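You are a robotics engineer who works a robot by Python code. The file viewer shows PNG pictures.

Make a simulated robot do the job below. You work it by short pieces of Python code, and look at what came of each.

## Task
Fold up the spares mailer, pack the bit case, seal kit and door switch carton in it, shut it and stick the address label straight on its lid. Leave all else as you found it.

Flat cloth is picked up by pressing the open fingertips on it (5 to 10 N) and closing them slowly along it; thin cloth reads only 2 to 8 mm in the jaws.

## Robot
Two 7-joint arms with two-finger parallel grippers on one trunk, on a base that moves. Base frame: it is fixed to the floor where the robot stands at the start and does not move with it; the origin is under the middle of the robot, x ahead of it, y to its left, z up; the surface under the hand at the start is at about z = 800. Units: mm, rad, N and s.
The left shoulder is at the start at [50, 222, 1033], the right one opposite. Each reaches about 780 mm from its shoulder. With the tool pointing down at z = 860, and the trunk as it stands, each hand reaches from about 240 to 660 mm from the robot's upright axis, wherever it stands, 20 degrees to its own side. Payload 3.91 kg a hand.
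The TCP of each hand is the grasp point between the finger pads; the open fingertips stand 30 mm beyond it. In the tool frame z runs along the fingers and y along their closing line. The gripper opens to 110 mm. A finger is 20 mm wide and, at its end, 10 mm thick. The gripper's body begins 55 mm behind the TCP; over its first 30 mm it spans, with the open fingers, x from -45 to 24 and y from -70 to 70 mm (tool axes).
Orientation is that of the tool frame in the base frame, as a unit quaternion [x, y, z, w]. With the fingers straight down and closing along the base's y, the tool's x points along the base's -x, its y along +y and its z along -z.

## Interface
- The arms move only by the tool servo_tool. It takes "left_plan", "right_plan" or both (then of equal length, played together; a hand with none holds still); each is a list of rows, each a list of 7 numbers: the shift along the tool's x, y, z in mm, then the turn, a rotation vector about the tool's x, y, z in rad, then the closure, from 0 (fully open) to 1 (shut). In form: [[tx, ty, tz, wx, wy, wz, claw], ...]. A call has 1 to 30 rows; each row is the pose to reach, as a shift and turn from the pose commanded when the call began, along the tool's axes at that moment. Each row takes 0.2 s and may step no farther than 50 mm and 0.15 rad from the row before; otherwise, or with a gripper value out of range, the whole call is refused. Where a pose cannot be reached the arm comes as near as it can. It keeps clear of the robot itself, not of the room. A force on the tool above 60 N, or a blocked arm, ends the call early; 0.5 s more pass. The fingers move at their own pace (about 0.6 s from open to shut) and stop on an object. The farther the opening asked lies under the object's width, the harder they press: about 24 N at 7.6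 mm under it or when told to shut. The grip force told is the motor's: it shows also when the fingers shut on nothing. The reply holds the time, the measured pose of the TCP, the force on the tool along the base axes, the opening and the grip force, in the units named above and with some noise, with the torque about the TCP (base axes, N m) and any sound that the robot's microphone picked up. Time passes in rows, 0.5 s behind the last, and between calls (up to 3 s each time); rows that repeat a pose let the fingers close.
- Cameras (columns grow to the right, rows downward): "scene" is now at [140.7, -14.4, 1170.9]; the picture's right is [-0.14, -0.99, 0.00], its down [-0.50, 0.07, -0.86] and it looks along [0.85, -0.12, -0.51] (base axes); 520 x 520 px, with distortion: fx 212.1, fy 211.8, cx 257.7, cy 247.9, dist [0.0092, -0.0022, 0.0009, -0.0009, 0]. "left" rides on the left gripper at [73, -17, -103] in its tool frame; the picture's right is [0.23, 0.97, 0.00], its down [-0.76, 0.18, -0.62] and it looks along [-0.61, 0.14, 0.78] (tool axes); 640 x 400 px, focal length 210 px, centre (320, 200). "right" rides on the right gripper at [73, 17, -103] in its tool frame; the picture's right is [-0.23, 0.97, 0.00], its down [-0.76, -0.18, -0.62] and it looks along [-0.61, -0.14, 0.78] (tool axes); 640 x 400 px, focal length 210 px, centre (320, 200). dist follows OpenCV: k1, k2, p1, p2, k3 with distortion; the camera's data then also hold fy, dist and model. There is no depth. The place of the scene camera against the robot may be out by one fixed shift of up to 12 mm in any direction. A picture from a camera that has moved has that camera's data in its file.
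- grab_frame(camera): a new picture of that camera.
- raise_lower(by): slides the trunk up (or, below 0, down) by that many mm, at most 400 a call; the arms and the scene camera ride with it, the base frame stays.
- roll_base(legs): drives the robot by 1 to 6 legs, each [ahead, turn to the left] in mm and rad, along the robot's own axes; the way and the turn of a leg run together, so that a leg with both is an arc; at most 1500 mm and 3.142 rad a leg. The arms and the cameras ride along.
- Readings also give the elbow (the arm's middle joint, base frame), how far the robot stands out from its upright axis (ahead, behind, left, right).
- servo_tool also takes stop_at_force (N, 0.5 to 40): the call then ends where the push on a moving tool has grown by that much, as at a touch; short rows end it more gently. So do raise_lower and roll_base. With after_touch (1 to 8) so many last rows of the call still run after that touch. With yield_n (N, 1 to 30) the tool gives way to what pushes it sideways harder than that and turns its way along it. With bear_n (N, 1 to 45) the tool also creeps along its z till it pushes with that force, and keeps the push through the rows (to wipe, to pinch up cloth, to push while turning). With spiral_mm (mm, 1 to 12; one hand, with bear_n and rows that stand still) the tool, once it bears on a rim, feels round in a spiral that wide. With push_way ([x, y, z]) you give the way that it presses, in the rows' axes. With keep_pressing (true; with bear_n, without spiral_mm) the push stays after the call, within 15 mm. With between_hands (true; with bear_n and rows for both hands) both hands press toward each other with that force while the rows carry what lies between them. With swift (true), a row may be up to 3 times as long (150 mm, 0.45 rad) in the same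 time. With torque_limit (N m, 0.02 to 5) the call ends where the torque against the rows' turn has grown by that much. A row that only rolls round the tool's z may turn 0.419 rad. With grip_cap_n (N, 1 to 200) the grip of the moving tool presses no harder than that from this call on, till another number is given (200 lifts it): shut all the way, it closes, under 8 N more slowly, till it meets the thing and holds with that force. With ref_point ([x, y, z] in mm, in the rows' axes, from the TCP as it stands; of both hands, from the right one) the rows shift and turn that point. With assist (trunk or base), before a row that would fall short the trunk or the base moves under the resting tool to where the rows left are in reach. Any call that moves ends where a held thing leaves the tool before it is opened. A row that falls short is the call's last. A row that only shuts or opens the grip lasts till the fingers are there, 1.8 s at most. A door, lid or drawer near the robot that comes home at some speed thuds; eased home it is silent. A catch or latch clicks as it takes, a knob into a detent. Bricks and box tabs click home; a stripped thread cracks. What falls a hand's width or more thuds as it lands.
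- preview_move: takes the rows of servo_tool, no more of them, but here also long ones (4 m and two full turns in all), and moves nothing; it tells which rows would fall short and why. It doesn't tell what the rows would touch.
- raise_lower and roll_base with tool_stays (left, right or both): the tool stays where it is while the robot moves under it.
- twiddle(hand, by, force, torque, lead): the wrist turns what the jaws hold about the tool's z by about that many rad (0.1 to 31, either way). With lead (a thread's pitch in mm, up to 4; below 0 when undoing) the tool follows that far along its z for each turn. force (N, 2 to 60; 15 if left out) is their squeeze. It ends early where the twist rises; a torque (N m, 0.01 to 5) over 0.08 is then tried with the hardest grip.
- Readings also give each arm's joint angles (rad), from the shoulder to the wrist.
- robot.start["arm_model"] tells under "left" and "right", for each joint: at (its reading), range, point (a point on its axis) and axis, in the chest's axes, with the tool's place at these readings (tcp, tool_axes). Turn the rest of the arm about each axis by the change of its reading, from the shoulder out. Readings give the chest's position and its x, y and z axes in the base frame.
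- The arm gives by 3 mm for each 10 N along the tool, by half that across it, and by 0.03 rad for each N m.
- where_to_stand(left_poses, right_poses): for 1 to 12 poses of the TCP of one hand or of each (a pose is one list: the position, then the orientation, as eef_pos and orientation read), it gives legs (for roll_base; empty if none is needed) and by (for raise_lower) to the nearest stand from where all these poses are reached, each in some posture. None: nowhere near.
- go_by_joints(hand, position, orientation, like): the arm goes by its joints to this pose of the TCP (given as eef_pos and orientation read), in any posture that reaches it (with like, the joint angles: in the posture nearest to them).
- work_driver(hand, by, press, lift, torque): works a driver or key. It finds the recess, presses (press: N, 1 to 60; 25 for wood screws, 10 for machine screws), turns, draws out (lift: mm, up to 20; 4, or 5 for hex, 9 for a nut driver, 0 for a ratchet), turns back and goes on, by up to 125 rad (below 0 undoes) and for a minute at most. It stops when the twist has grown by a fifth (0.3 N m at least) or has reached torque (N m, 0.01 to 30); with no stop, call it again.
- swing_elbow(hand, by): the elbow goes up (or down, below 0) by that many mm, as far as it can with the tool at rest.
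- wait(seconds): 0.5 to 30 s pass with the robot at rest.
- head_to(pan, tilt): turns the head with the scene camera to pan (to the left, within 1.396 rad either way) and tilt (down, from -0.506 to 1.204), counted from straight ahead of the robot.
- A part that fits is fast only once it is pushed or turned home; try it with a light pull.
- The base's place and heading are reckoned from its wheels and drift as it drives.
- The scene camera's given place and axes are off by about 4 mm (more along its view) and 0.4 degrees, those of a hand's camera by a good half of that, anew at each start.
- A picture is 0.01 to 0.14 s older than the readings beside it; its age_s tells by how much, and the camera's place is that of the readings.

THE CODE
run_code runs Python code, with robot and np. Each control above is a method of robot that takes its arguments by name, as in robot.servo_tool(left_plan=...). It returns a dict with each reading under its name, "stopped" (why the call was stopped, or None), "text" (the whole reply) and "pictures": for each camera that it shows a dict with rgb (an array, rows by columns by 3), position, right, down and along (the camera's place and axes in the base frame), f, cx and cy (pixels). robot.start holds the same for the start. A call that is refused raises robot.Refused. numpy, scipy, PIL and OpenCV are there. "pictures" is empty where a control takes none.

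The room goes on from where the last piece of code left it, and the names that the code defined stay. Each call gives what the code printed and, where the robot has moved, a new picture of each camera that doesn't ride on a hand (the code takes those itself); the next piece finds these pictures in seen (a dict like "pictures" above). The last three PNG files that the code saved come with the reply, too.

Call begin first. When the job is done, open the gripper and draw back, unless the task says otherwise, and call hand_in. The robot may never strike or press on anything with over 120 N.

Request:
begin()

```text
The code runs in /workdir/runs/start0.
t: 0.0
left_eef_pos: [394.1, 91.1, 1082.6]
left_orientation: [-0.001, 1.0, 0.0, 0.0]
left_contact_force: [0.1, -0.1, 0.6]
left_wrist_torque: [-0.03, 0.0, 0.02]
left_width: 109.9
left_finger_force: 0.0
left_joint angles: [1.96, 0.449, -1.267, 1.59, -1.173, 2.011, -1.852]
left_elbow: [306.2, 335.4, 1146.9]
right_eef_pos: [378.4, -270.4, 1026.4]
right_orientation: [0.0, 1.0, 0.0, -0.001]
right_contact_force: [-0.6, -0.6, 0.5]
right_wrist_torque: [-0.02, -0.01, 0.0]
right_width: 110.2
right_finger_force: 0.1
right_joint angles: [-0.33, 2.354, 0.579, 1.869, -0.836, 1.468, -2.522]
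right_elbow: [136.4, -425.2, 1235.1]
trunk travel left (down, up): [-275.0, 207.0]
robot x, y, heading: [-1.9, 0.8, 0.003]
stands out: [438.0, 293.0, 402.0, 500.0]
chest position: [0.1, -0.7, 1032.8]
chest axes: [[1.0, 0.0, 0.0], [0.0, 1.0, 0.0], [0.0, 0.0, 1.0]]
head pan, tilt: [-0.141, 0.531]
at 0 s; pictures: scene
```

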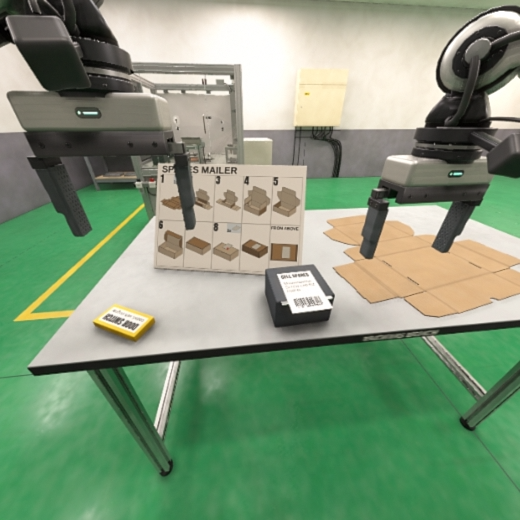

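```python
import numpy as np, cv2, json
from PIL import Image
print(robot.start.keys())
print({k:v for k,v in robot.start.items() if k not in ('pictures','text')})
def save(p,name,s=1):
    im=Image.fromarray(p['rgb'])
    if s!=1: im=im.resize((int(im.width*s),int(im.height*s)),Image.LANCZOS)
    im.save(name)
for c in ['scene','left','right']:
    r=robot.grab_frame(camera=c)
    p=r['pictures'][c]
    print({k:v for k,v in p.items() if k!='rgb'})
    save(p,c+'.png',2)
```

```text
dict_keys(['stopped', 'text', 't', 'left_eef_pos', 'left_orientation', 'left_contact_force', 'left_wrist_torque', 'left_width', 'left_finger_force', 'left_joint angles', 'left_elbow', 'right_eef_pos', 'right_orientation', 'right_contact_force', 'right_wrist_torque', 'right_width', 'right_finger_force', 'right_joint angles', 'right_elbow', 'trunk travel left (down, up)', 'robot x, y, heading', 'stands out', 'chest position', 'chest axes', 'head pan, tilt', 'pictures', 'arm_model'])
{'stopped': None, 't': 0.0, 'left_eef_pos': [394.1, 91.1, 1082.6], 'left_orientation': [-0.001, 1.0, 0.0, 0.0], 'left_contact_force': [0.1, -0.1, 0.6], 'left_wrist_torque': [-0.03, 0.0, 0.02], 'left_width': 109.9, 'left_finger_force': 0.0, 'left_joint angles': [1.96, 0.449, -1.267, 1.59, -1.173, 2.011, -1.852], 'left_elbow': [306.2, 335.4, 1146.9], 'right_eef_pos': [378.4, -270.4, 1026.4], 'right_orientation': [0.0, 1.0, 0.0, -0.001], 'right_contact_force': [-0.6, -0.6, 0.5], 'right_wrist_torque': [-0.02, -0.01, 0.0], 'right_width': 110.2, 'right_finger_force': 0.1, 'right_joint angles': [-0.33, 2.354, 0.579, 1.869, -0.836, 1.468, -2.522], 'right_elbow': [136.4, -425.2, 1235.1], 'trunk travel left (down, up)': [-275.0, 207.0], 'robot x, y, heading': [-1.9, 0.8, 0.003], 'stands out': [438.0, 293.0, 402.0, 500.0], 'chest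 position': [0.1, -0.7, 1032.8], 'chest axes': [[1.0, 0.0, 0.0], [0.0, 1.0, 0.0], [0.0, 0.0, 1.0]], 'head pan, tilt': [-0.141, 0.531], 'arm_model': {'left': {'at': [1.95931, 0.44768, -1.26763, 1.59069, -1.17356, 2.00992, -1.85179], 'range': [[-1.15192, 2.96706], [-0.40143, 2.56563], [-2.56563, 2.56563], [0.03491, 2.51327], [-2.86234, 2.86234], [-2.00713, 2.00713], [-3.00197, 3.00197]], 'point': [[50.0, 157.8, 0.0], [50.0, 222.2, 0.0], [124.5, 260.9, 30.5], [303.7, 333.9, 110.3], [343.7, 262.1, 156.5], [393.2, 92.0, 240.0], [393.2, 91.9, 185.0]], 'axis': [[0.0, -1.0, 0.0], [-0.3788, 0.0, 0.9255], [-0.8343, -0.4329, -0.3415], [0.4812, -0.2691, -0.8343], [-0.2525, 0.8688, -0.4259], [0.9603, 0.2791, 0.0001], [-0.0003, 0.0008, 1.0]], 'slides': [False, False, False, False, False, False, False], 'tcp': [393.2, 91.8, 50.0], 'tool_axes': [[-1.0, -0.0019, -0.0003], [-0.0019, 1.0, -0.0008], [0.0003, -0.0008, -1.0]]}, 'right': {'at': [-0.32917, 2.35358, 0.57997, 1.86977, -0.83636, 1.46695, -2.52148], 'range': [[-1.15192, 2.96706], [-0.40143, 2.56563], [-2.56563, 2.56563], [0.03491, 2.51327], [-2.86234, 2.86234], [-2.00713, 2.00713], [-3.00197, 3.00197]], 'point': [[50.0, -157.8, 0.0], [50.0, -222.2, 0.0], [70.4, -285.5, 59.6], [136.2, -425.5, 200.6], [220.5, -383.5, 204.3], [379.0, -270.3, 184.0], [379.0, -270.3, 129.0]], 'axis': [[0.0, -1.0, 0.0], [-0.9463, 0.0, 0.3233], [0.228, -0.7089, 0.6674], [-0.3268, 0.59, 0.7383], [0.8093, 0.5781, -0.1037], [-0.5813, 0.8137, 0.0001], [-0.0001, 0.0001, -1.0]], 'slides': [False, False, False, False, False, False, False], 'tcp': [379.0, -270.2, -6.0], 'tool_axes': [[-1.0, -0.0002, 0.0001], [-0.0002, 1.0, 0.0001], [-0.0001, 0.0001, -1.0]]}}}
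{'position': array([ 140.7,  -14.4, 1170.9]), 'right': array([-0.1412, -0.99  ,  0.    ]), 'down': array([-0.5003,  0.0714, -0.8629]), 'along': array([ 0.8543, -0.1219, -0.5054]), 'f': 212.1, 'cx': 257.7, 'cy': 247.9, 'fy': 211.8, 'dist': array([ 0.0092, -0.0022,  0.0009, -0.0009,  0.    ]), 'model': 'radial', 'age_s': 0.109}
{'position': array([ 321.6,   73.8, 1186.8]), 'right': array([-0.2293,  0.9733, -0.0012]), 'down': array([0.761 , 0.1801, 0.6233]), 'along': array([ 0.6069,  0.1421, -0.782 ]), 'f': 209.8, 'cx': 320.0, 'cy': 200.0, 'age_s': 0.107}
{'position': array([ 306.4, -253.4, 1128.9]), 'right': array([ 0.2271,  0.9739, -0.0012]), 'down': array([ 0.7618, -0.177 ,  0.6231]), 'along': array([ 0.6066, -0.1424, -0.7822]), 'f': 209.8, 'cx': 320.0, 'cy': 200.0, 'age_s': 0.082}
at 0 s; pictures: scene.png, left.png, right.png
```

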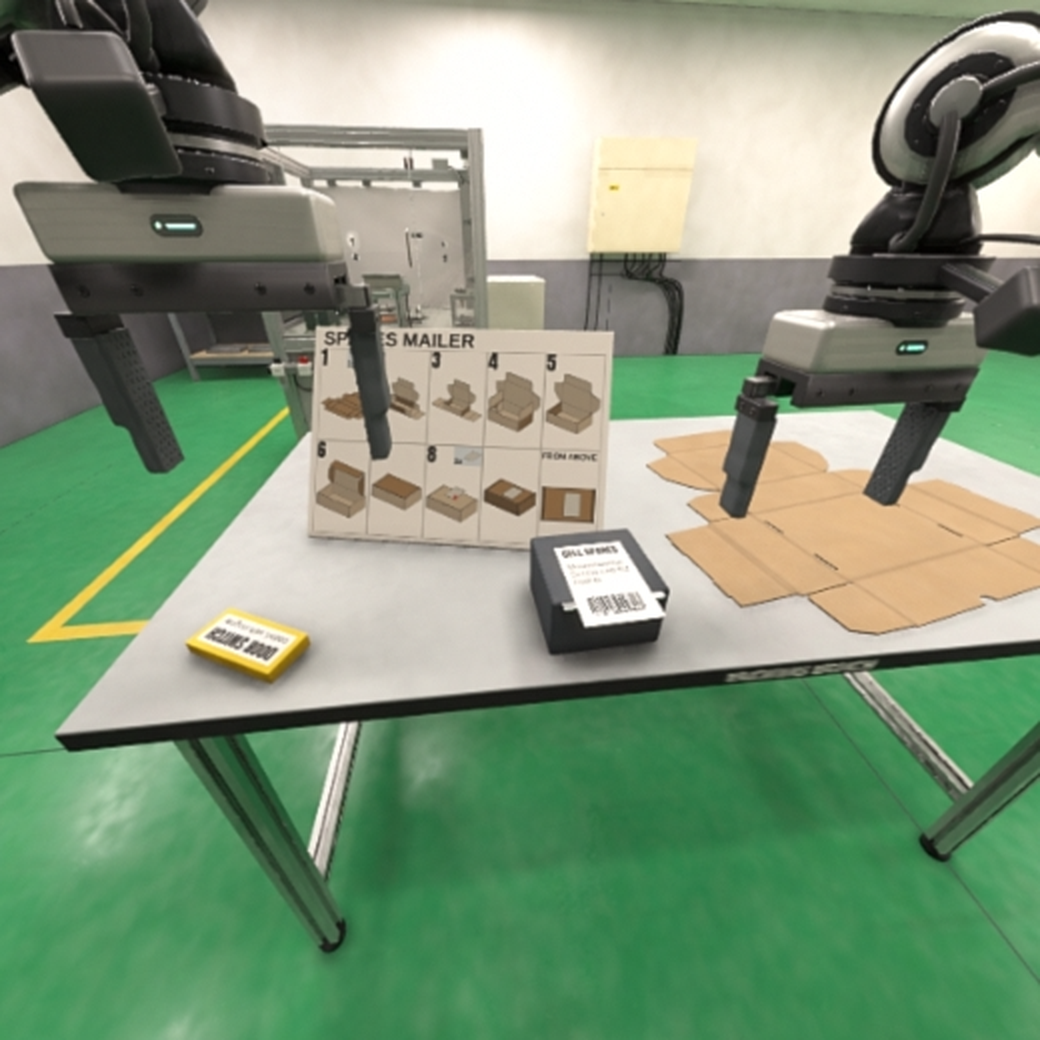

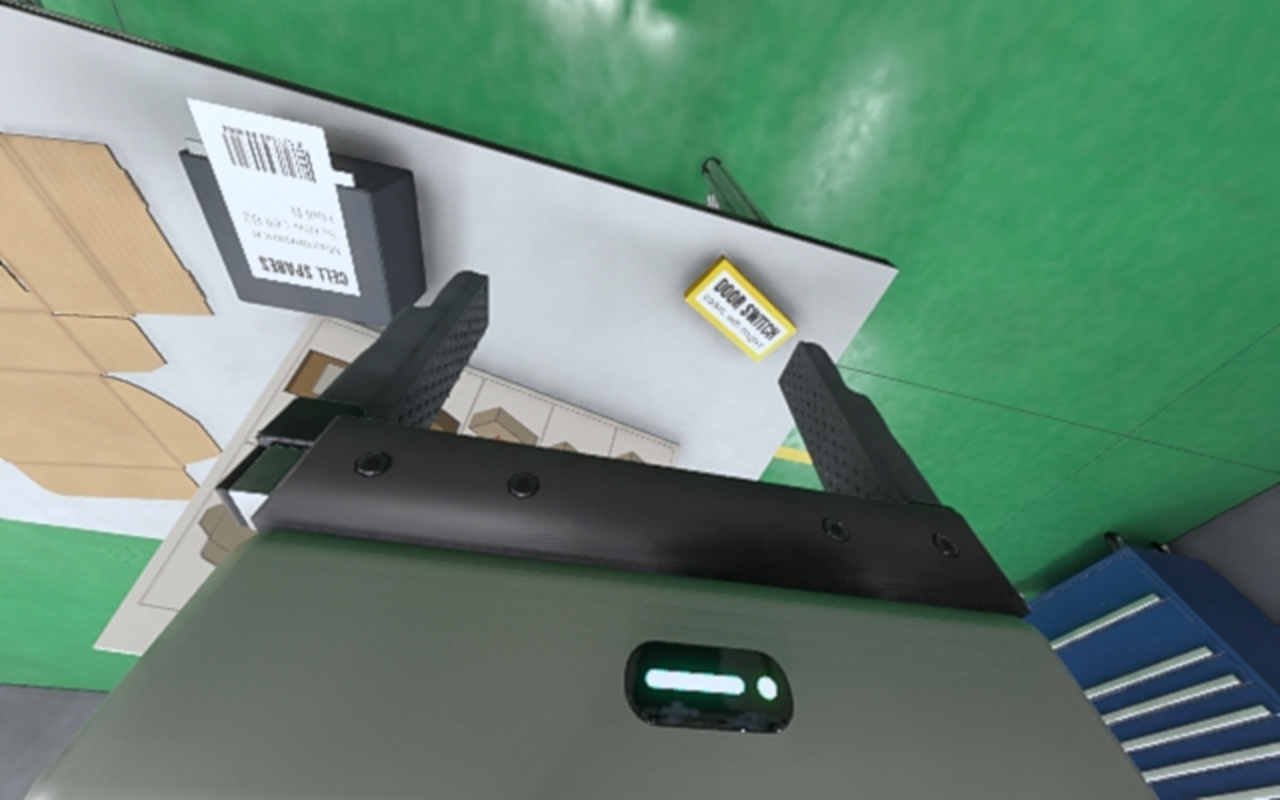

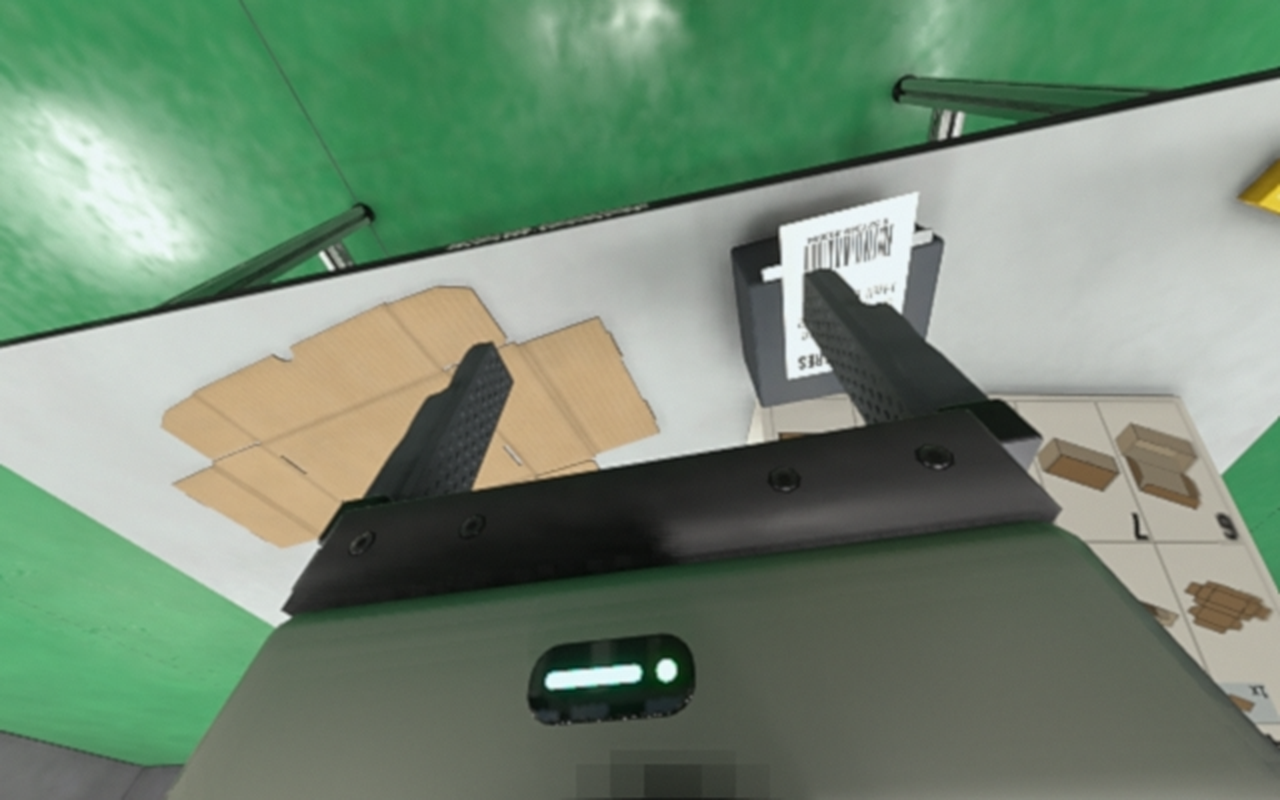

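```python
from scipy.spatial.transform import Rotation as Rot
import time
np.set_printoptions(precision=3,suppress=True,linewidth=150)
def grab(c):
    return robot.grab_frame(camera=c)['pictures'][c]
ims=[]
for pan,tilt in [(-0.8,0.6),(-1.39,0.5),(1.1,0.4)]:
    r=robot.head_to(pan=pan,tilt=tilt)
    p=grab('scene'); ims.append(p)
    save(p,f'look{len(ims)}.png',2)
print(r['text'])
```

```text
t: 5.5
left_eef_pos: [394.1, 91.1, 1082.6]
left_orientation: [-0.001, 1.0, 0.0, 0.0]
left_contact_force: [-0.2, 0.1, -0.9]
left_wrist_torque: [0.02, 0.0, -0.01]
left_width: 109.9
left_finger_force: 0.0
left_joint angles: [1.96, 0.449, -1.267, 1.59, -1.173, 2.011, -1.852]
left_elbow: [306.2, 335.4, 1146.9]
right_eef_pos: [378.4, -270.4, 1026.4]
right_orientation: [0.0, 1.0, 0.0, -0.001]
right_contact_force: [0.2, 0.0, -0.1]
right_wrist_torque: [0.0, -0.01, 0.01]
right_width: 110.2
right_finger_force: 0.0
right_joint angles: [-0.33, 2.354, 0.579, 1.869, -0.836, 1.468, -2.522]
right_elbow: [136.4, -425.2, 1235.1]
trunk travel left (down, up): [-275.0, 207.0]
robot x, y, heading: [-1.9, 0.8, 0.003]
stands out: [438.0, 293.0, 402.0, 500.0]
chest position: [0.1, -0.7, 1032.8]
chest axes: [[1.0, 0.0, 0.0], [0.0, 1.0, 0.0], [0.0, 0.0, 1.0]]
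head pan, tilt: [1.098, 0.398]
at 5 s; pictures: scene, look1.png, look2.png, look3.png
```

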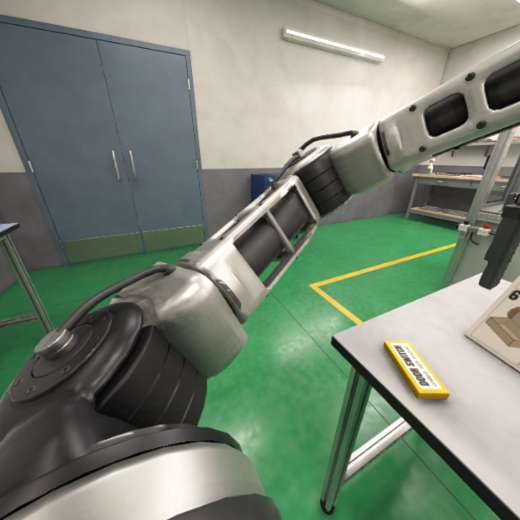

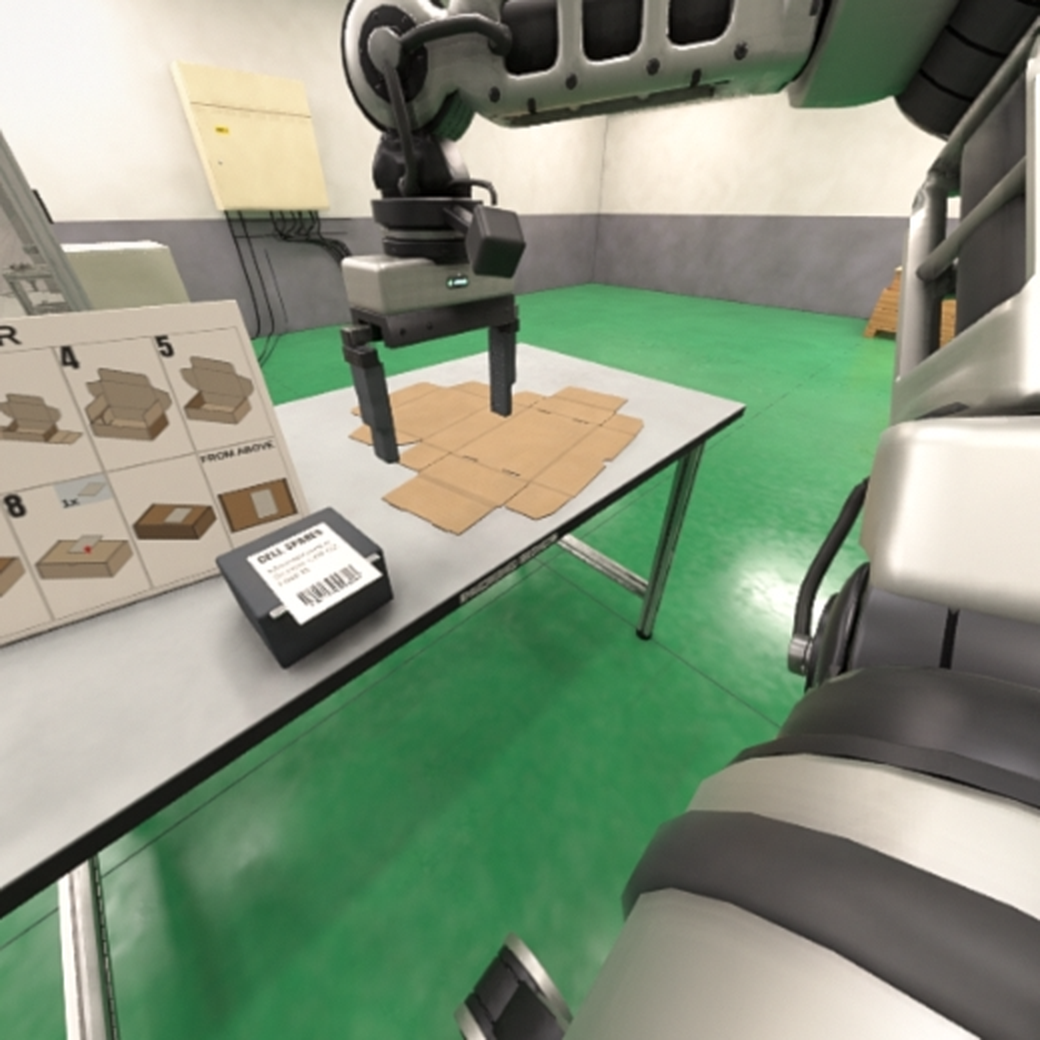

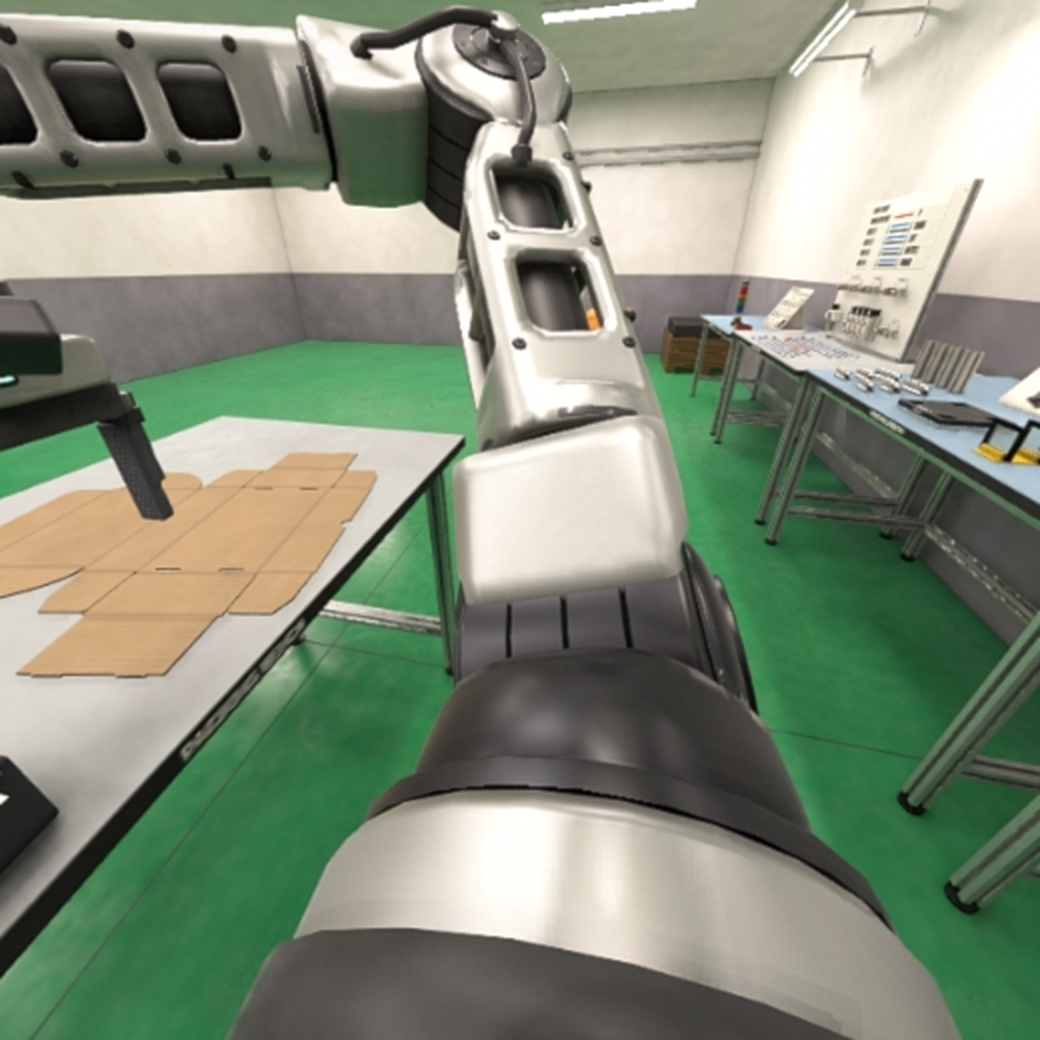

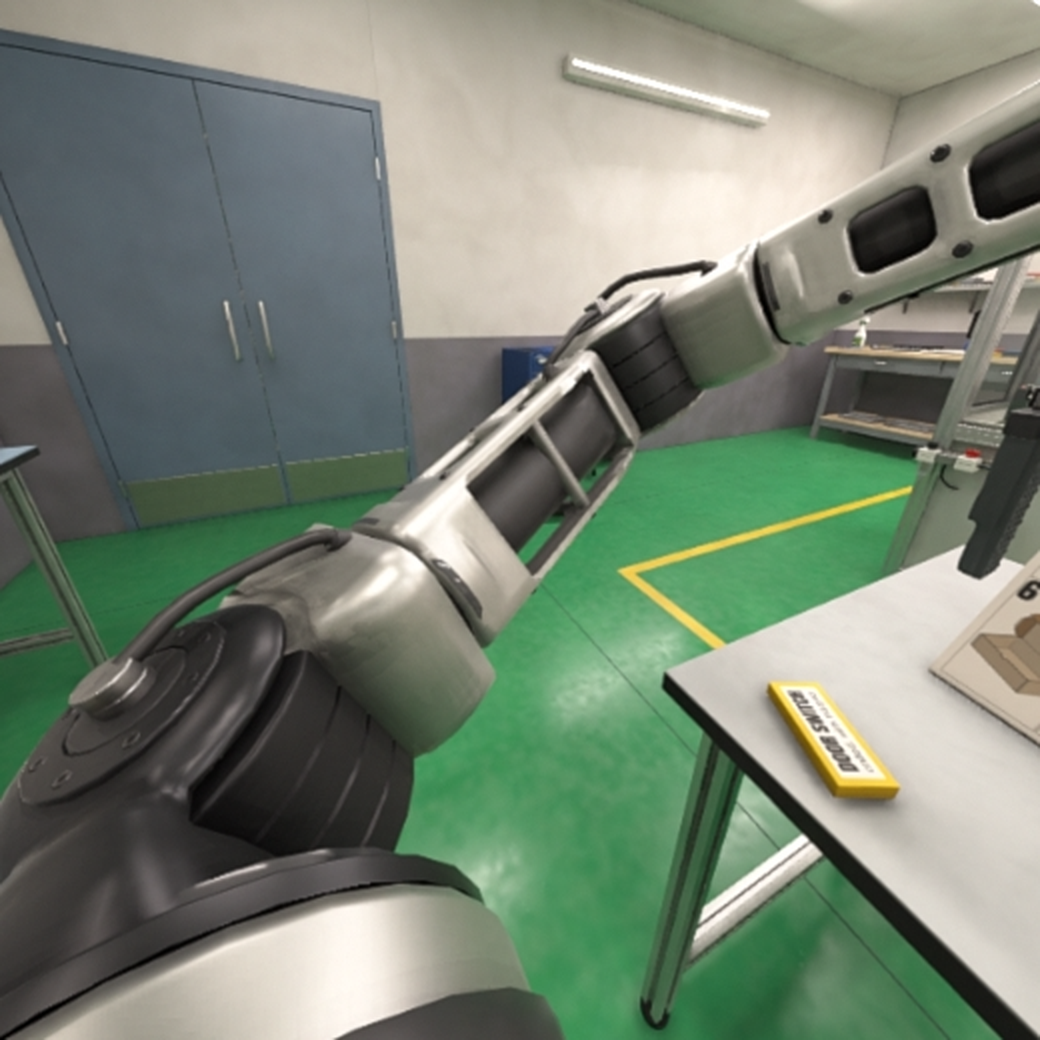

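```python
LIB = r'''
import numpy as np, cv2, time
from PIL import Image, ImageDraw
from scipy.spatial.transform import Rotation as Rot, Slerp
def A(*a): return np.array(a[0] if len(a)==1 else a,float)
def unit(v): v=np.array(v,float); return v/np.linalg.norm(v)
def camR(p): return np.stack([p['right'],p['down'],p['along']],1)
def proj(p,P):
    P=np.atleast_2d(np.array(P,float))
    q=(P-p['position'])@camR(p)
    z=np.where(q[:,2]>1e-3,q[:,2],np.nan)
    x=q[:,0]/z; y=q[:,1]/z
    if 'dist' in p and p['dist'] is not None:
        k1,k2,p1,p2,k3=p['dist']; r2=x*x+y*y
        rad=1+k1*r2+k2*r2*r2+k3*r2**3
        x,y=x*rad+2*p1*x*y+p2*(r2+2*x*x), y*rad+p1*(r2+2*y*y)+2*p2*x*y
        x=np.where(r2<6,x,np.nan)
    return np.stack([p['f']*x+p['cx'],p.get('fy',p['f'])*y+p['cy']],1)
def ray(p,u,v):
    K=np.array([[p['f'],0,p['cx']],[0,p.get('fy',p['f']),p['cy']],[0,0,1]])
    d=np.array(p['dist'],float) if 'dist' in p else np.zeros(5)
    xy=cv2.undistortPoints(np.array([[[u,v]]],float),K,d)[0,0]
    return unit(camR(p)@np.array([xy[0],xy[1],1]))
def hit(p,u,v,z):
    d=ray(p,u,v); t=(z-p['position'][2])/d[2]; return p['position']+t*d
def tri(obs):
    M=np.zeros((3,3)); b=np.zeros(3); rs=[]
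    for p,u,v in obs:
        d=ray(p,u,v); Q=np.eye(3)-np.outer(d,d); M+=Q; b+=Q@p['position']; rs.append((Q,p['position']))
    X=np.linalg.solve(M,b)
    return X,[round(float(np.linalg.norm(Q@(X-o))),1) for Q,o in rs]
def planeview(p,O,U,V,ur,vr,s=2,grid=50):
    # image right = U, image down = V
    us=np.arange(ur[0],ur[1],1/s); vs=np.arange(vr[0],vr[1],1/s)
    uu,vv=np.meshgrid(us,vs)
    P=A(O)+uu.reshape(-1,1)*A(U)+vv.reshape(-1,1)*A(V)
    q=np.nan_to_num(proj(p,P),nan=-10).astype(np.float32)
    im=cv2.remap(np.ascontiguousarray(p['rgb']),q[:,0].reshape(uu.shape),q[:,1].reshape(uu.shape),cv2.INTER_CUBIC)
    return im
def ortho(p,z,xr,yr,s=2,grid=50,name=None,T=None):
    # up = +x, right = -y ; T=(origin,R) optional frame
    O=A(0,0,z); U=A(0,-1,0); V=A(-1,0,0)
    if T is not None: O=T[0]+T[1]@O; U=T[1]@U; V=T[1]@V
    im=planeview(p,O,U,V,(-yr[1],-yr[0]),(-xr[1],-xr[0]),s)
    if grid:
        ov=im.copy()
        for x in np.arange(np.ceil(xr[0]/grid)*grid,xr[1],grid):
            r=int(round((xr[1]-x)*s)); cv2.line(ov,(0,r),(im.shape[1],r),(0,0,255),1)
        for y in np.arange(np.ceil(yr[0]/grid)*grid,yr[1],grid):
            c=int(round((yr[1]-y)*s)); cv2.line(ov,(c,0),(c,im.shape[0]),(0,0,255),1)
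        im=cv2.addWeighted(ov,0.3,im,0.7,0)
        for x in np.arange(np.ceil(xr[0]/grid)*grid,xr[1],grid):
            r=int(round((xr[1]-x)*s)); cv2.putText(im,str(int(x)),(2,r-2),0,0.4,(255,0,0),1)
        for y in np.arange(np.ceil(yr[0]/grid)*grid,yr[1],grid):
            c=int(round((yr[1]-y)*s)); cv2.putText(im,str(int(y)),(c+2,12),0,0.4,(255,0,0),1)
    if name: Image.fromarray(im).save(name)
    return im
def save(p,name,s=2,box=None,rot=False):
    im=Image.fromarray(p['rgb'] if isinstance(p,dict) else p)
    if box: im=im.crop(box)
    if s!=1: im=im.resize((int(im.width*s),int(im.height*s)),Image.BICUBIC)
    if rot: im=im.rotate(180)
    im.save(name)
'''
open('lib1.py','w').write(LIB); exec(LIB)
r=robot.head_to(pan=-0.5,tilt=0.6)
p=grab('scene')
ortho(p,800,(200,1100),(-1200,500),s=0.8,grid=100,name='o.png')
ortho(grab('right'),800,(200,1100),(-1200,500),s=0.8,grid=100,name='o2.png')
import os; print(os.getcwd())
```

```text
/workdir/runs/start0
at 8 s; pictures: scene, o.png, o2.png
```

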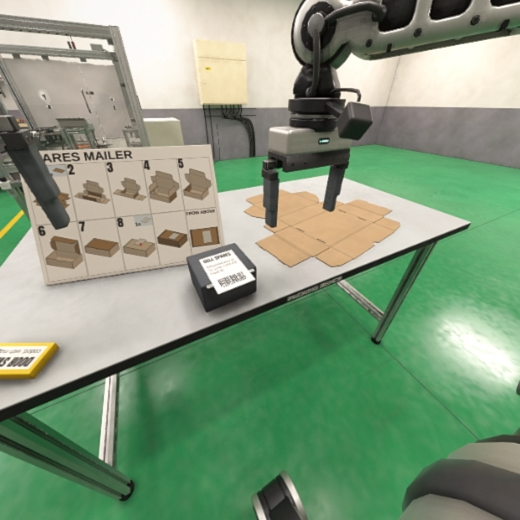

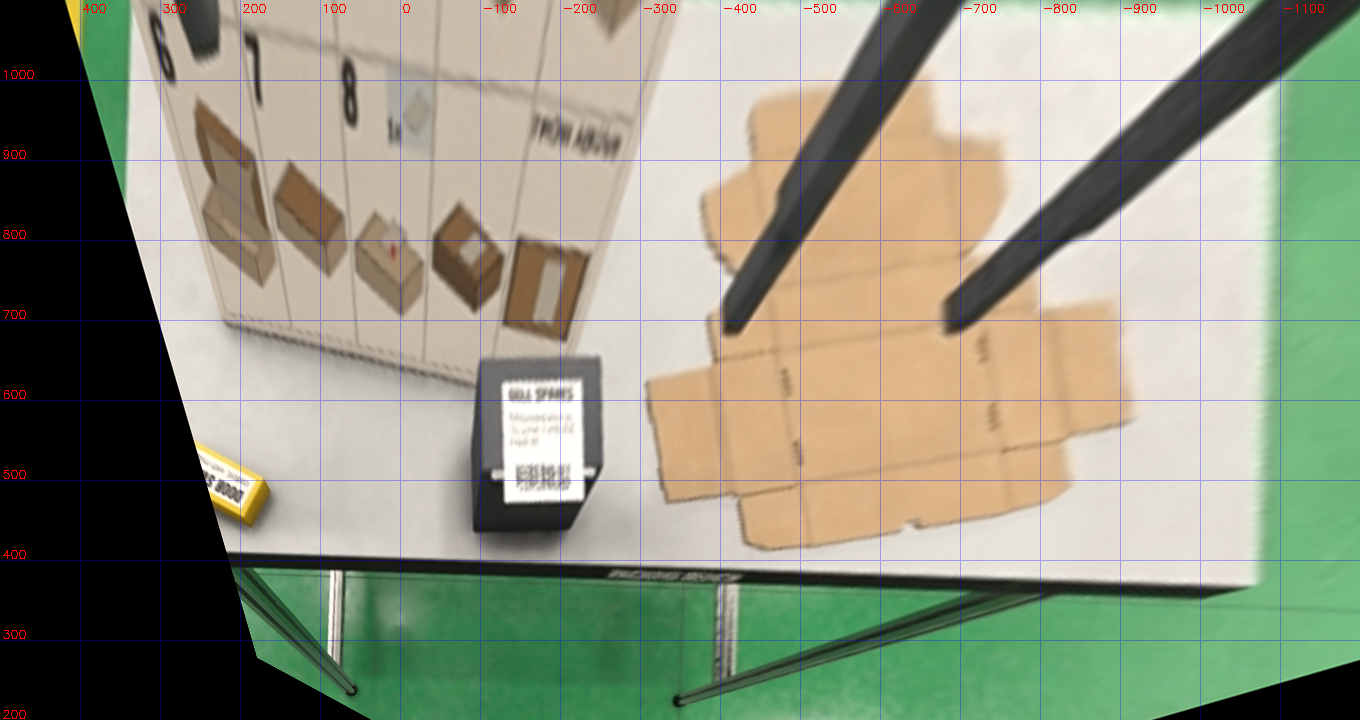

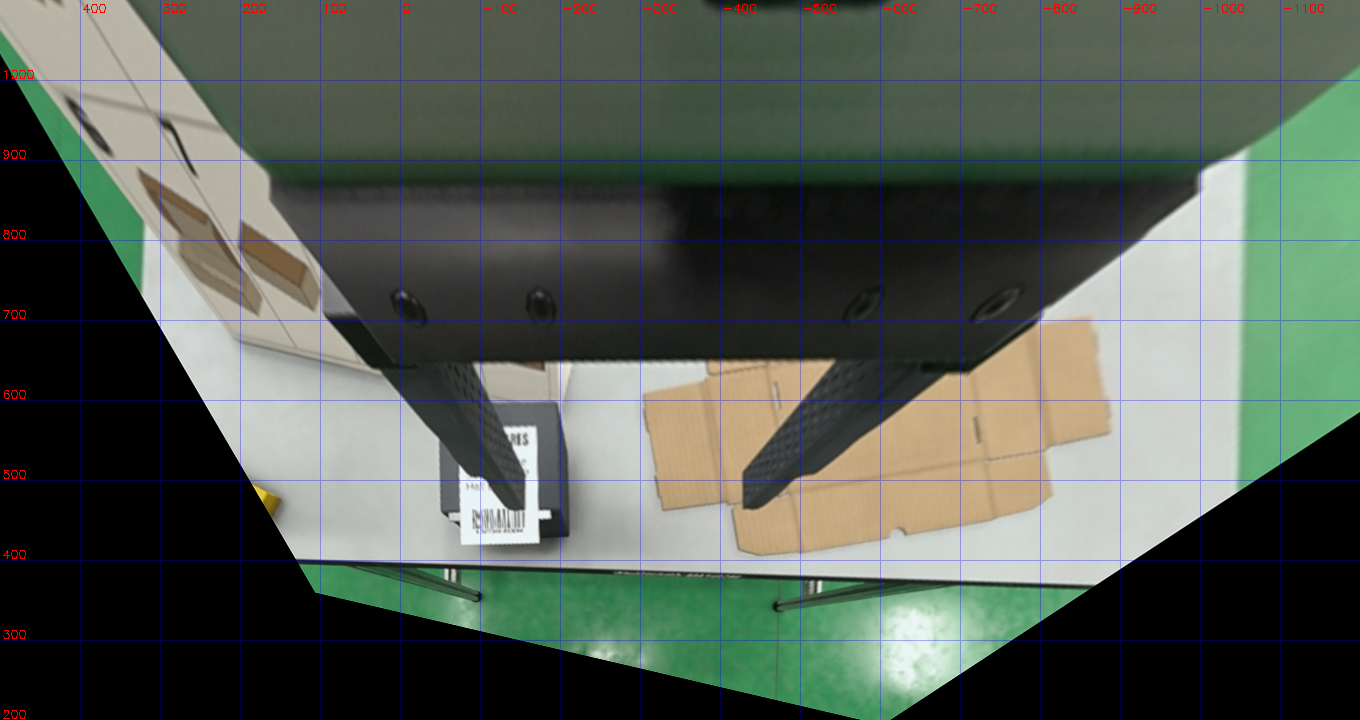

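```python
LIB2 = r'''
S={}; CMD={}; CLAW={'left':0.0,'right':0.0}; LOG=[]
def upd(r):
    for k,v in r.items():
        if k not in ('pictures',): S[k]=v
    return r
def meas(h): return A(S[h+'_eef_pos']), Rot.from_quat(S[h+'_orientation']).as_matrix()
def sync(h=None):
    for k in ([h] if h else ['left','right']): CMD[k]=meas(k)
def Rz(a): return Rot.from_rotvec([0,0,a]).as_matrix()
def Ry(a): return Rot.from_rotvec([0,a,0]).as_matrix()
def Rx(a): return Rot.from_rotvec([a,0,0]).as_matrix()
def Rax(ax,a): return Rot.from_rotvec(unit(ax)*a).as_matrix()
D=np.deg2rad
DOWN=np.array([[-1,0,0],[0,1,0],[0,0,-1.]])
def Rzy(z,y):
    z=unit(z); y=A(y); y=unit(y-z*(y@z)); return np.stack([np.cross(y,z),y,z],1)
def Rzx(z,x):
    z=unit(z); x=A(x); x=unit(x-z*(x@z)); return np.stack([x,np.cross(z,x),z],1)
def quat(R): return Rot.from_matrix(R).as_quat().tolist()
def ang(R0,R1): return np.linalg.norm(Rot.from_matrix(R0.T@R1).as_rotvec())
def cl(w): return float(np.clip(1-w/110.0,0,1))
def interp(a,b,n):
    (p0,R0,c0),(p1,R1,c1)=a,b
    rv=Rot.from_matrix(R0.T@R1).as_rotvec()
    return [(p0+(p1-p0)*i/n,R0@Rot.from_rotvec(rv*i/n).as_matrix(),c1) for i in range(1,n+1)]
def nsteps(a,b,step,astep): return max(1,int(np.ceil(np.linalg.norm(b[0]-a[0])/step-1e-6)),int(np.ceil(ang(a[1],b[1])/astep-1e-6)))
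def rows(base,poses):
    p0,R0=base
    return [[*map(float,R0.T@(p-p0)),*map(float,Rot.from_matrix(R0.T@R).as_rotvec()),float(c)] for p,R,c in poses]
def brief(h):
    p,R=meas(h); e=p-CMD[h][0]
    return f"{h[0].upper()} p={np.round(p,1)} err={np.round(e,1)} aerr={ang(R,CMD[h][1]):.3f} F={S[h+'_contact_force']} T={S[h+'_wrist_torque']} w={S[h+'_width']} g={S[h+'_finger_force']}"
KNOWN=('t:','left_','right_','trunk travel','robot x','stands out','chest','head pan')
def extra(r): return ' | '.join(l for l in r['text'].split('\n') if l.strip() and not l.startswith(KNOWN))
def play(P,quiet=False,**kw):
    # P: dict hand-> list of (p,R,c)
    n=max(len(v) for v in P.values())
    P={h:v+[v[-1]]*(n-len(v)) for h,v in P.items()}
    r=None
    for i in range(0,n,30):
        a={h+'_plan':rows(CMD[h],v[i:i+30]) for h,v in P.items()}
        r=upd(robot.servo_tool(**a,**kw))
        ex=extra(r)
        for h,v in P.items():
            last=v[i:i+30][-1]; CLAW[h]=last[2]
            CMD[h]=(last[0].copy(),last[1].copy())
        if ex and not quiet: print('  >>',ex)
        if r['stopped'] or any(k in kw for k in ('bear_n','yield_n')):
            for h in P: sync(h)
            if r['stopped']:
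                if not quiet: print('  STOPPED:',r['stopped'])
                break
    if not quiet:
        for h in P: print(brief(h))
    return r
def norm_wps(h,wps):
    cur=(CMD[h][0],CMD[h][1],CLAW[h]); out=[]
    for w in wps:
        w=tuple(w)+(None,)*(3-len(w))
        cur=(cur[0] if w[0] is None else A(w[0]),cur[1] if w[1] is None else w[1],cur[2] if w[2] is None else w[2])
        out.append(cur)
    return out
def resync(h,tol=2.5):
    p,R=meas(h)
    if np.linalg.norm(S[h+'_contact_force'])<2.5 and (np.linalg.norm(p-CMD[h][0])>tol or ang(R,CMD[h][1])>0.025): sync(h)
def mk(W,step=40,astep=0.12,hold=0):
    W={h:norm_wps(h,w) for h,w in W.items()}
    m=max(len(w) for w in W.values())
    W={h:w+[w[-1]]*(m-len(w)) for h,w in W.items()}
    cur={h:(CMD[h][0],CMD[h][1],CLAW[h]) for h in W}; P={h:[] for h in W}
    for i in range(m):
        n=max(nsteps(cur[h],W[h][i],step,astep) for h in W)
        for h in W: P[h]+=interp(cur[h],W[h][i],n); cur[h]=W[h][i]
    for h in W: P[h]+=[P[h][-1]]*hold
    return P
def path(h,wps,step=40,astep=0.12,hold=0,**kw): return play(mk({h:wps},step,astep,hold),**kw)
def path2(L,R,step=40,astep=0.12,hold=0,**kw): return play(mk({'left':L,'right':R},step,astep,hold),**kw)
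def move(h,p=None,R=None,c=None,**kw): return path(h,[(p,R,c)],**kw)
def shift(h,d,**kw): return move(h,CMD[h][0]+A(d),**kw)
def grip(h,c,**kw): return play({h:[(CMD[h][0],CMD[h][1],c)]*2},**kw)
def prev(h,wps):
    w=norm_wps(h,wps)
    r=robot.preview_move(**{h+'_plan':rows(CMD[h],w)})
    return extra(r)
def prev2(L,R):
    r=robot.preview_move(left_plan=rows(CMD['left'],norm_wps('left',L)),right_plan=rows(CMD['right'],norm_wps('right',R)))
    return extra(r)
def grab(c):
    r=robot.grab_frame(camera=c); return r['pictures'][c]
def wait(s=0.5):
    r=upd(robot.wait(seconds=s)); ex=extra(r)
    if ex: print('  >>',ex)
    return r
def head(pan,tilt): return upd(robot.head_to(pan=pan,tilt=tilt))
def lift(by,**kw):
    r=upd(robot.raise_lower(by=by,**kw)); sync(); print(extra(r),r['stopped'],S['chest position']); return r
def roll(legs,**kw):
    r=upd(robot.roll_base(legs=legs,**kw)); sync(); print(extra(r),r['stopped'],S['robot x, y, heading']); return r
def gbj(h,p,R,like=None):
    kw={} if like is None else {'like':[float(x) for x in like]}
    r=upd(robot.go_by_joints(hand=h,position=[float(x) for x in p],orientation=quat(R),**kw)); CMD[h]=(A(p),R)
    if r['stopped']: sync(h)
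    print(extra(r),r['stopped']); print(brief(h),S[h+'_joint angles']); return r
'''
open('lib2.py','w').write(LIB2); exec(LIB2)
wait(); sync()
R=Rzy([1,-0.1,-0.45],[0,1,0])
print(prev('left',[([470,40,1000],R)]))
r=robot.preview_move(left_plan=rows(CMD['left'],[(A(470,40,1000),R,0)])); print(r)
```

```text
every row is in reach
{'stopped': None, 'text': 'every row is in reach', 'every row is in reach': '', 'pictures': {}}
at 8 s; pictures: scene
```

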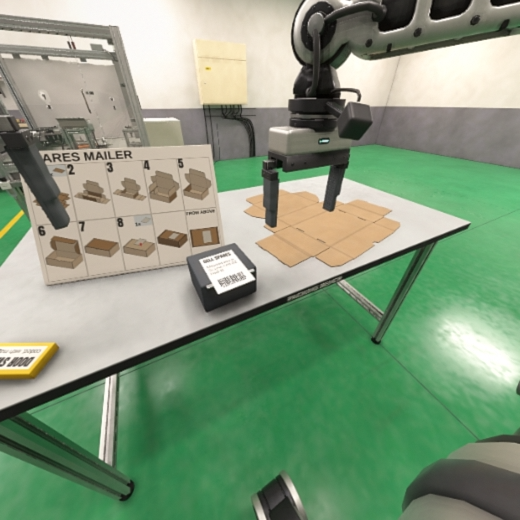

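```python
R=Rzy([1,-0.15,-0.3],[0,1,0])
move('left',[520,60,1050],R)
p1=grab('left'); save(p1,'a.png',2,rot=True)
head(0,0.45); ps=grab('scene'); save(ps,'b.png',2)
print(S['left_joint angles'])
```

```text
>> left joints allow a turn about the tool's z of: [2.269, -5.061]
L p=[ 518.8   59.9 1051.4] err=[-1.2 -0.1  1.4] aerr=0.004 F=[-0.6, -0.9, 0.0] T=[-0.01, 0.01, -0.01] w=109.9 g=0.0
[1.895, 0.592, -1.655, 2.094, -2.573, 1.332, -1.546]
at 12 s; pictures: scene, a.png, b.png
```

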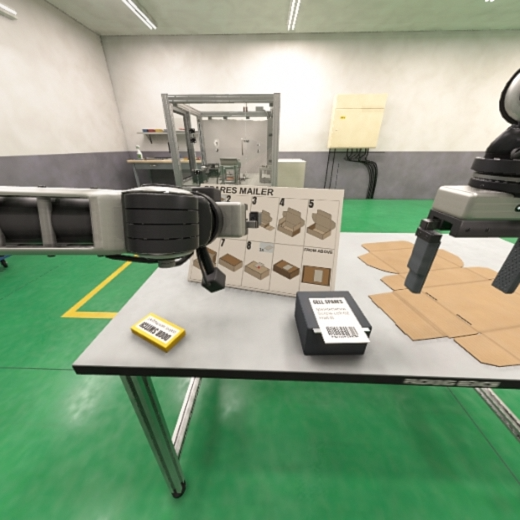

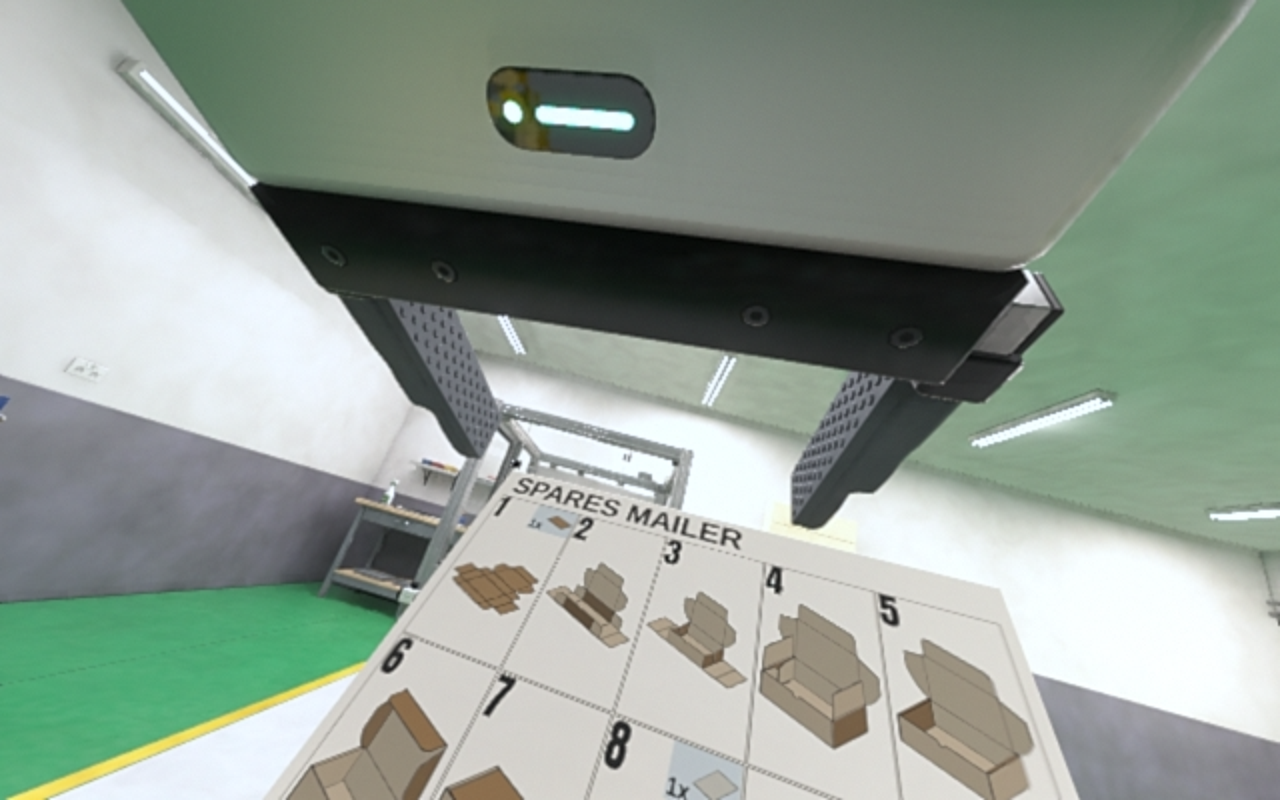

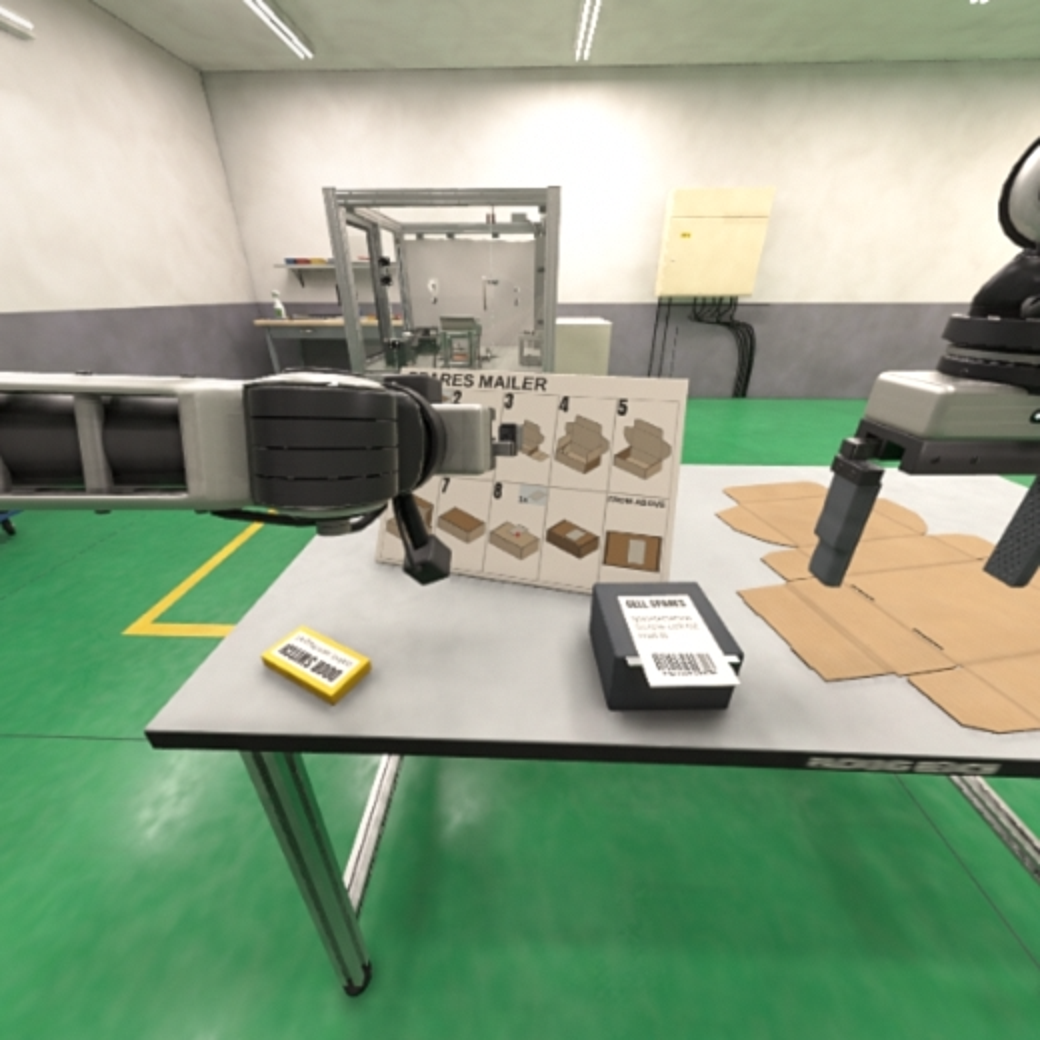

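```python
def unrot(u,v,s=2): return (639.5-(u+0.5)/s, 399.5-(v+0.5)/s)
TL=tri([(p1,*unrot(514,472)),(ps,401/2,367/2)]); TR=tri([(p1,*unrot(1001,590)),(ps,688/2,379/2)])
print(TL,TR, hit(ps,375/2,560/2,800), hit(ps,590/2,592/2,800))
```

```text
(array([ 866.477,  185.372, 1066.09 ]), [2.4, 2.4]) (array([ 733.064, -237.798, 1068.126]), [3.6, 3.6]) [697.758 218.71  800.   ] [ 619.023 -104.6    800.   ]
at 12 s; pictures: none, as the robot has not moved
```

```python
O=A(698,219,800); U=unit([-0.237,-0.971,0]); Wc=unit([0.45*0.971,-0.45*0.237,0.89]); n=np.cross(U,Wc); print(n)
R=Rzy([0.72,-0.18,-0.68],[0.237,0.971,0])
pics=[]
for u,v in [(110,230),(300,230),(300,130),(110,130)]:
    c=O+U*u+Wc*v
    campos=c+n*200
    tcp=campos-R@A(73,-17,-103)
    tip=tcp+R[:,2]*30
    print(tcp,(tip-O)@n, prev('left',[(tcp,R)]))
```

```text
[-0.867  0.212  0.451]
[ 724.954  116.254 1079.678] 52.1495484997209 every row is in reach
[ 679.902  -68.327 1079.678] 52.14954849972087 every row is in reach
[636.084 -57.632 990.427] 52.14954849972108 every row is in reach
[681.136 126.949 990.427] 52.14954849972099 every row is in reach
at 12 s; pictures: scene
```

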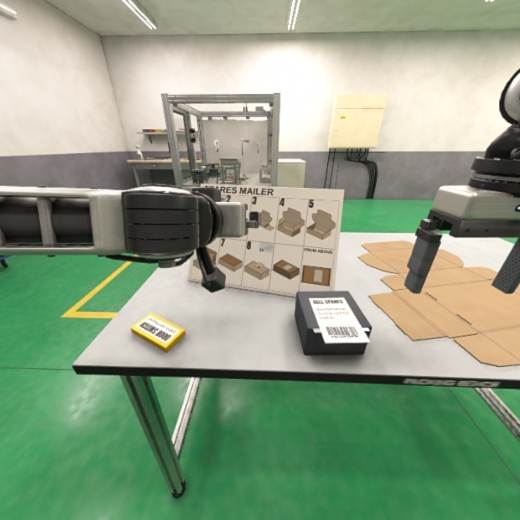

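```python
pics=[]
for u,v in [(120,230),(300,230),(320,90),(120,90)]:
    c=O+U*u+Wc*v
    tcp=c+n*220-R@A(73,-17,-103)
    move('left',tcp,R,quiet=True); 
    pics.append(grab('left'))
ims=[planeview(p,O,U,-Wc,(u-130,u+130),(-v-70,-v+70),s=3) for p,(u,v) in zip(pics,[(120,220),(320,220),(320,75),(120,75)])]
save(np.vstack([np.hstack([ims[0],ims[1]]),np.hstack([ims[3],ims[2]])]),'card.png',1)
```

```text
at 18 s; pictures: scene, card.png
```

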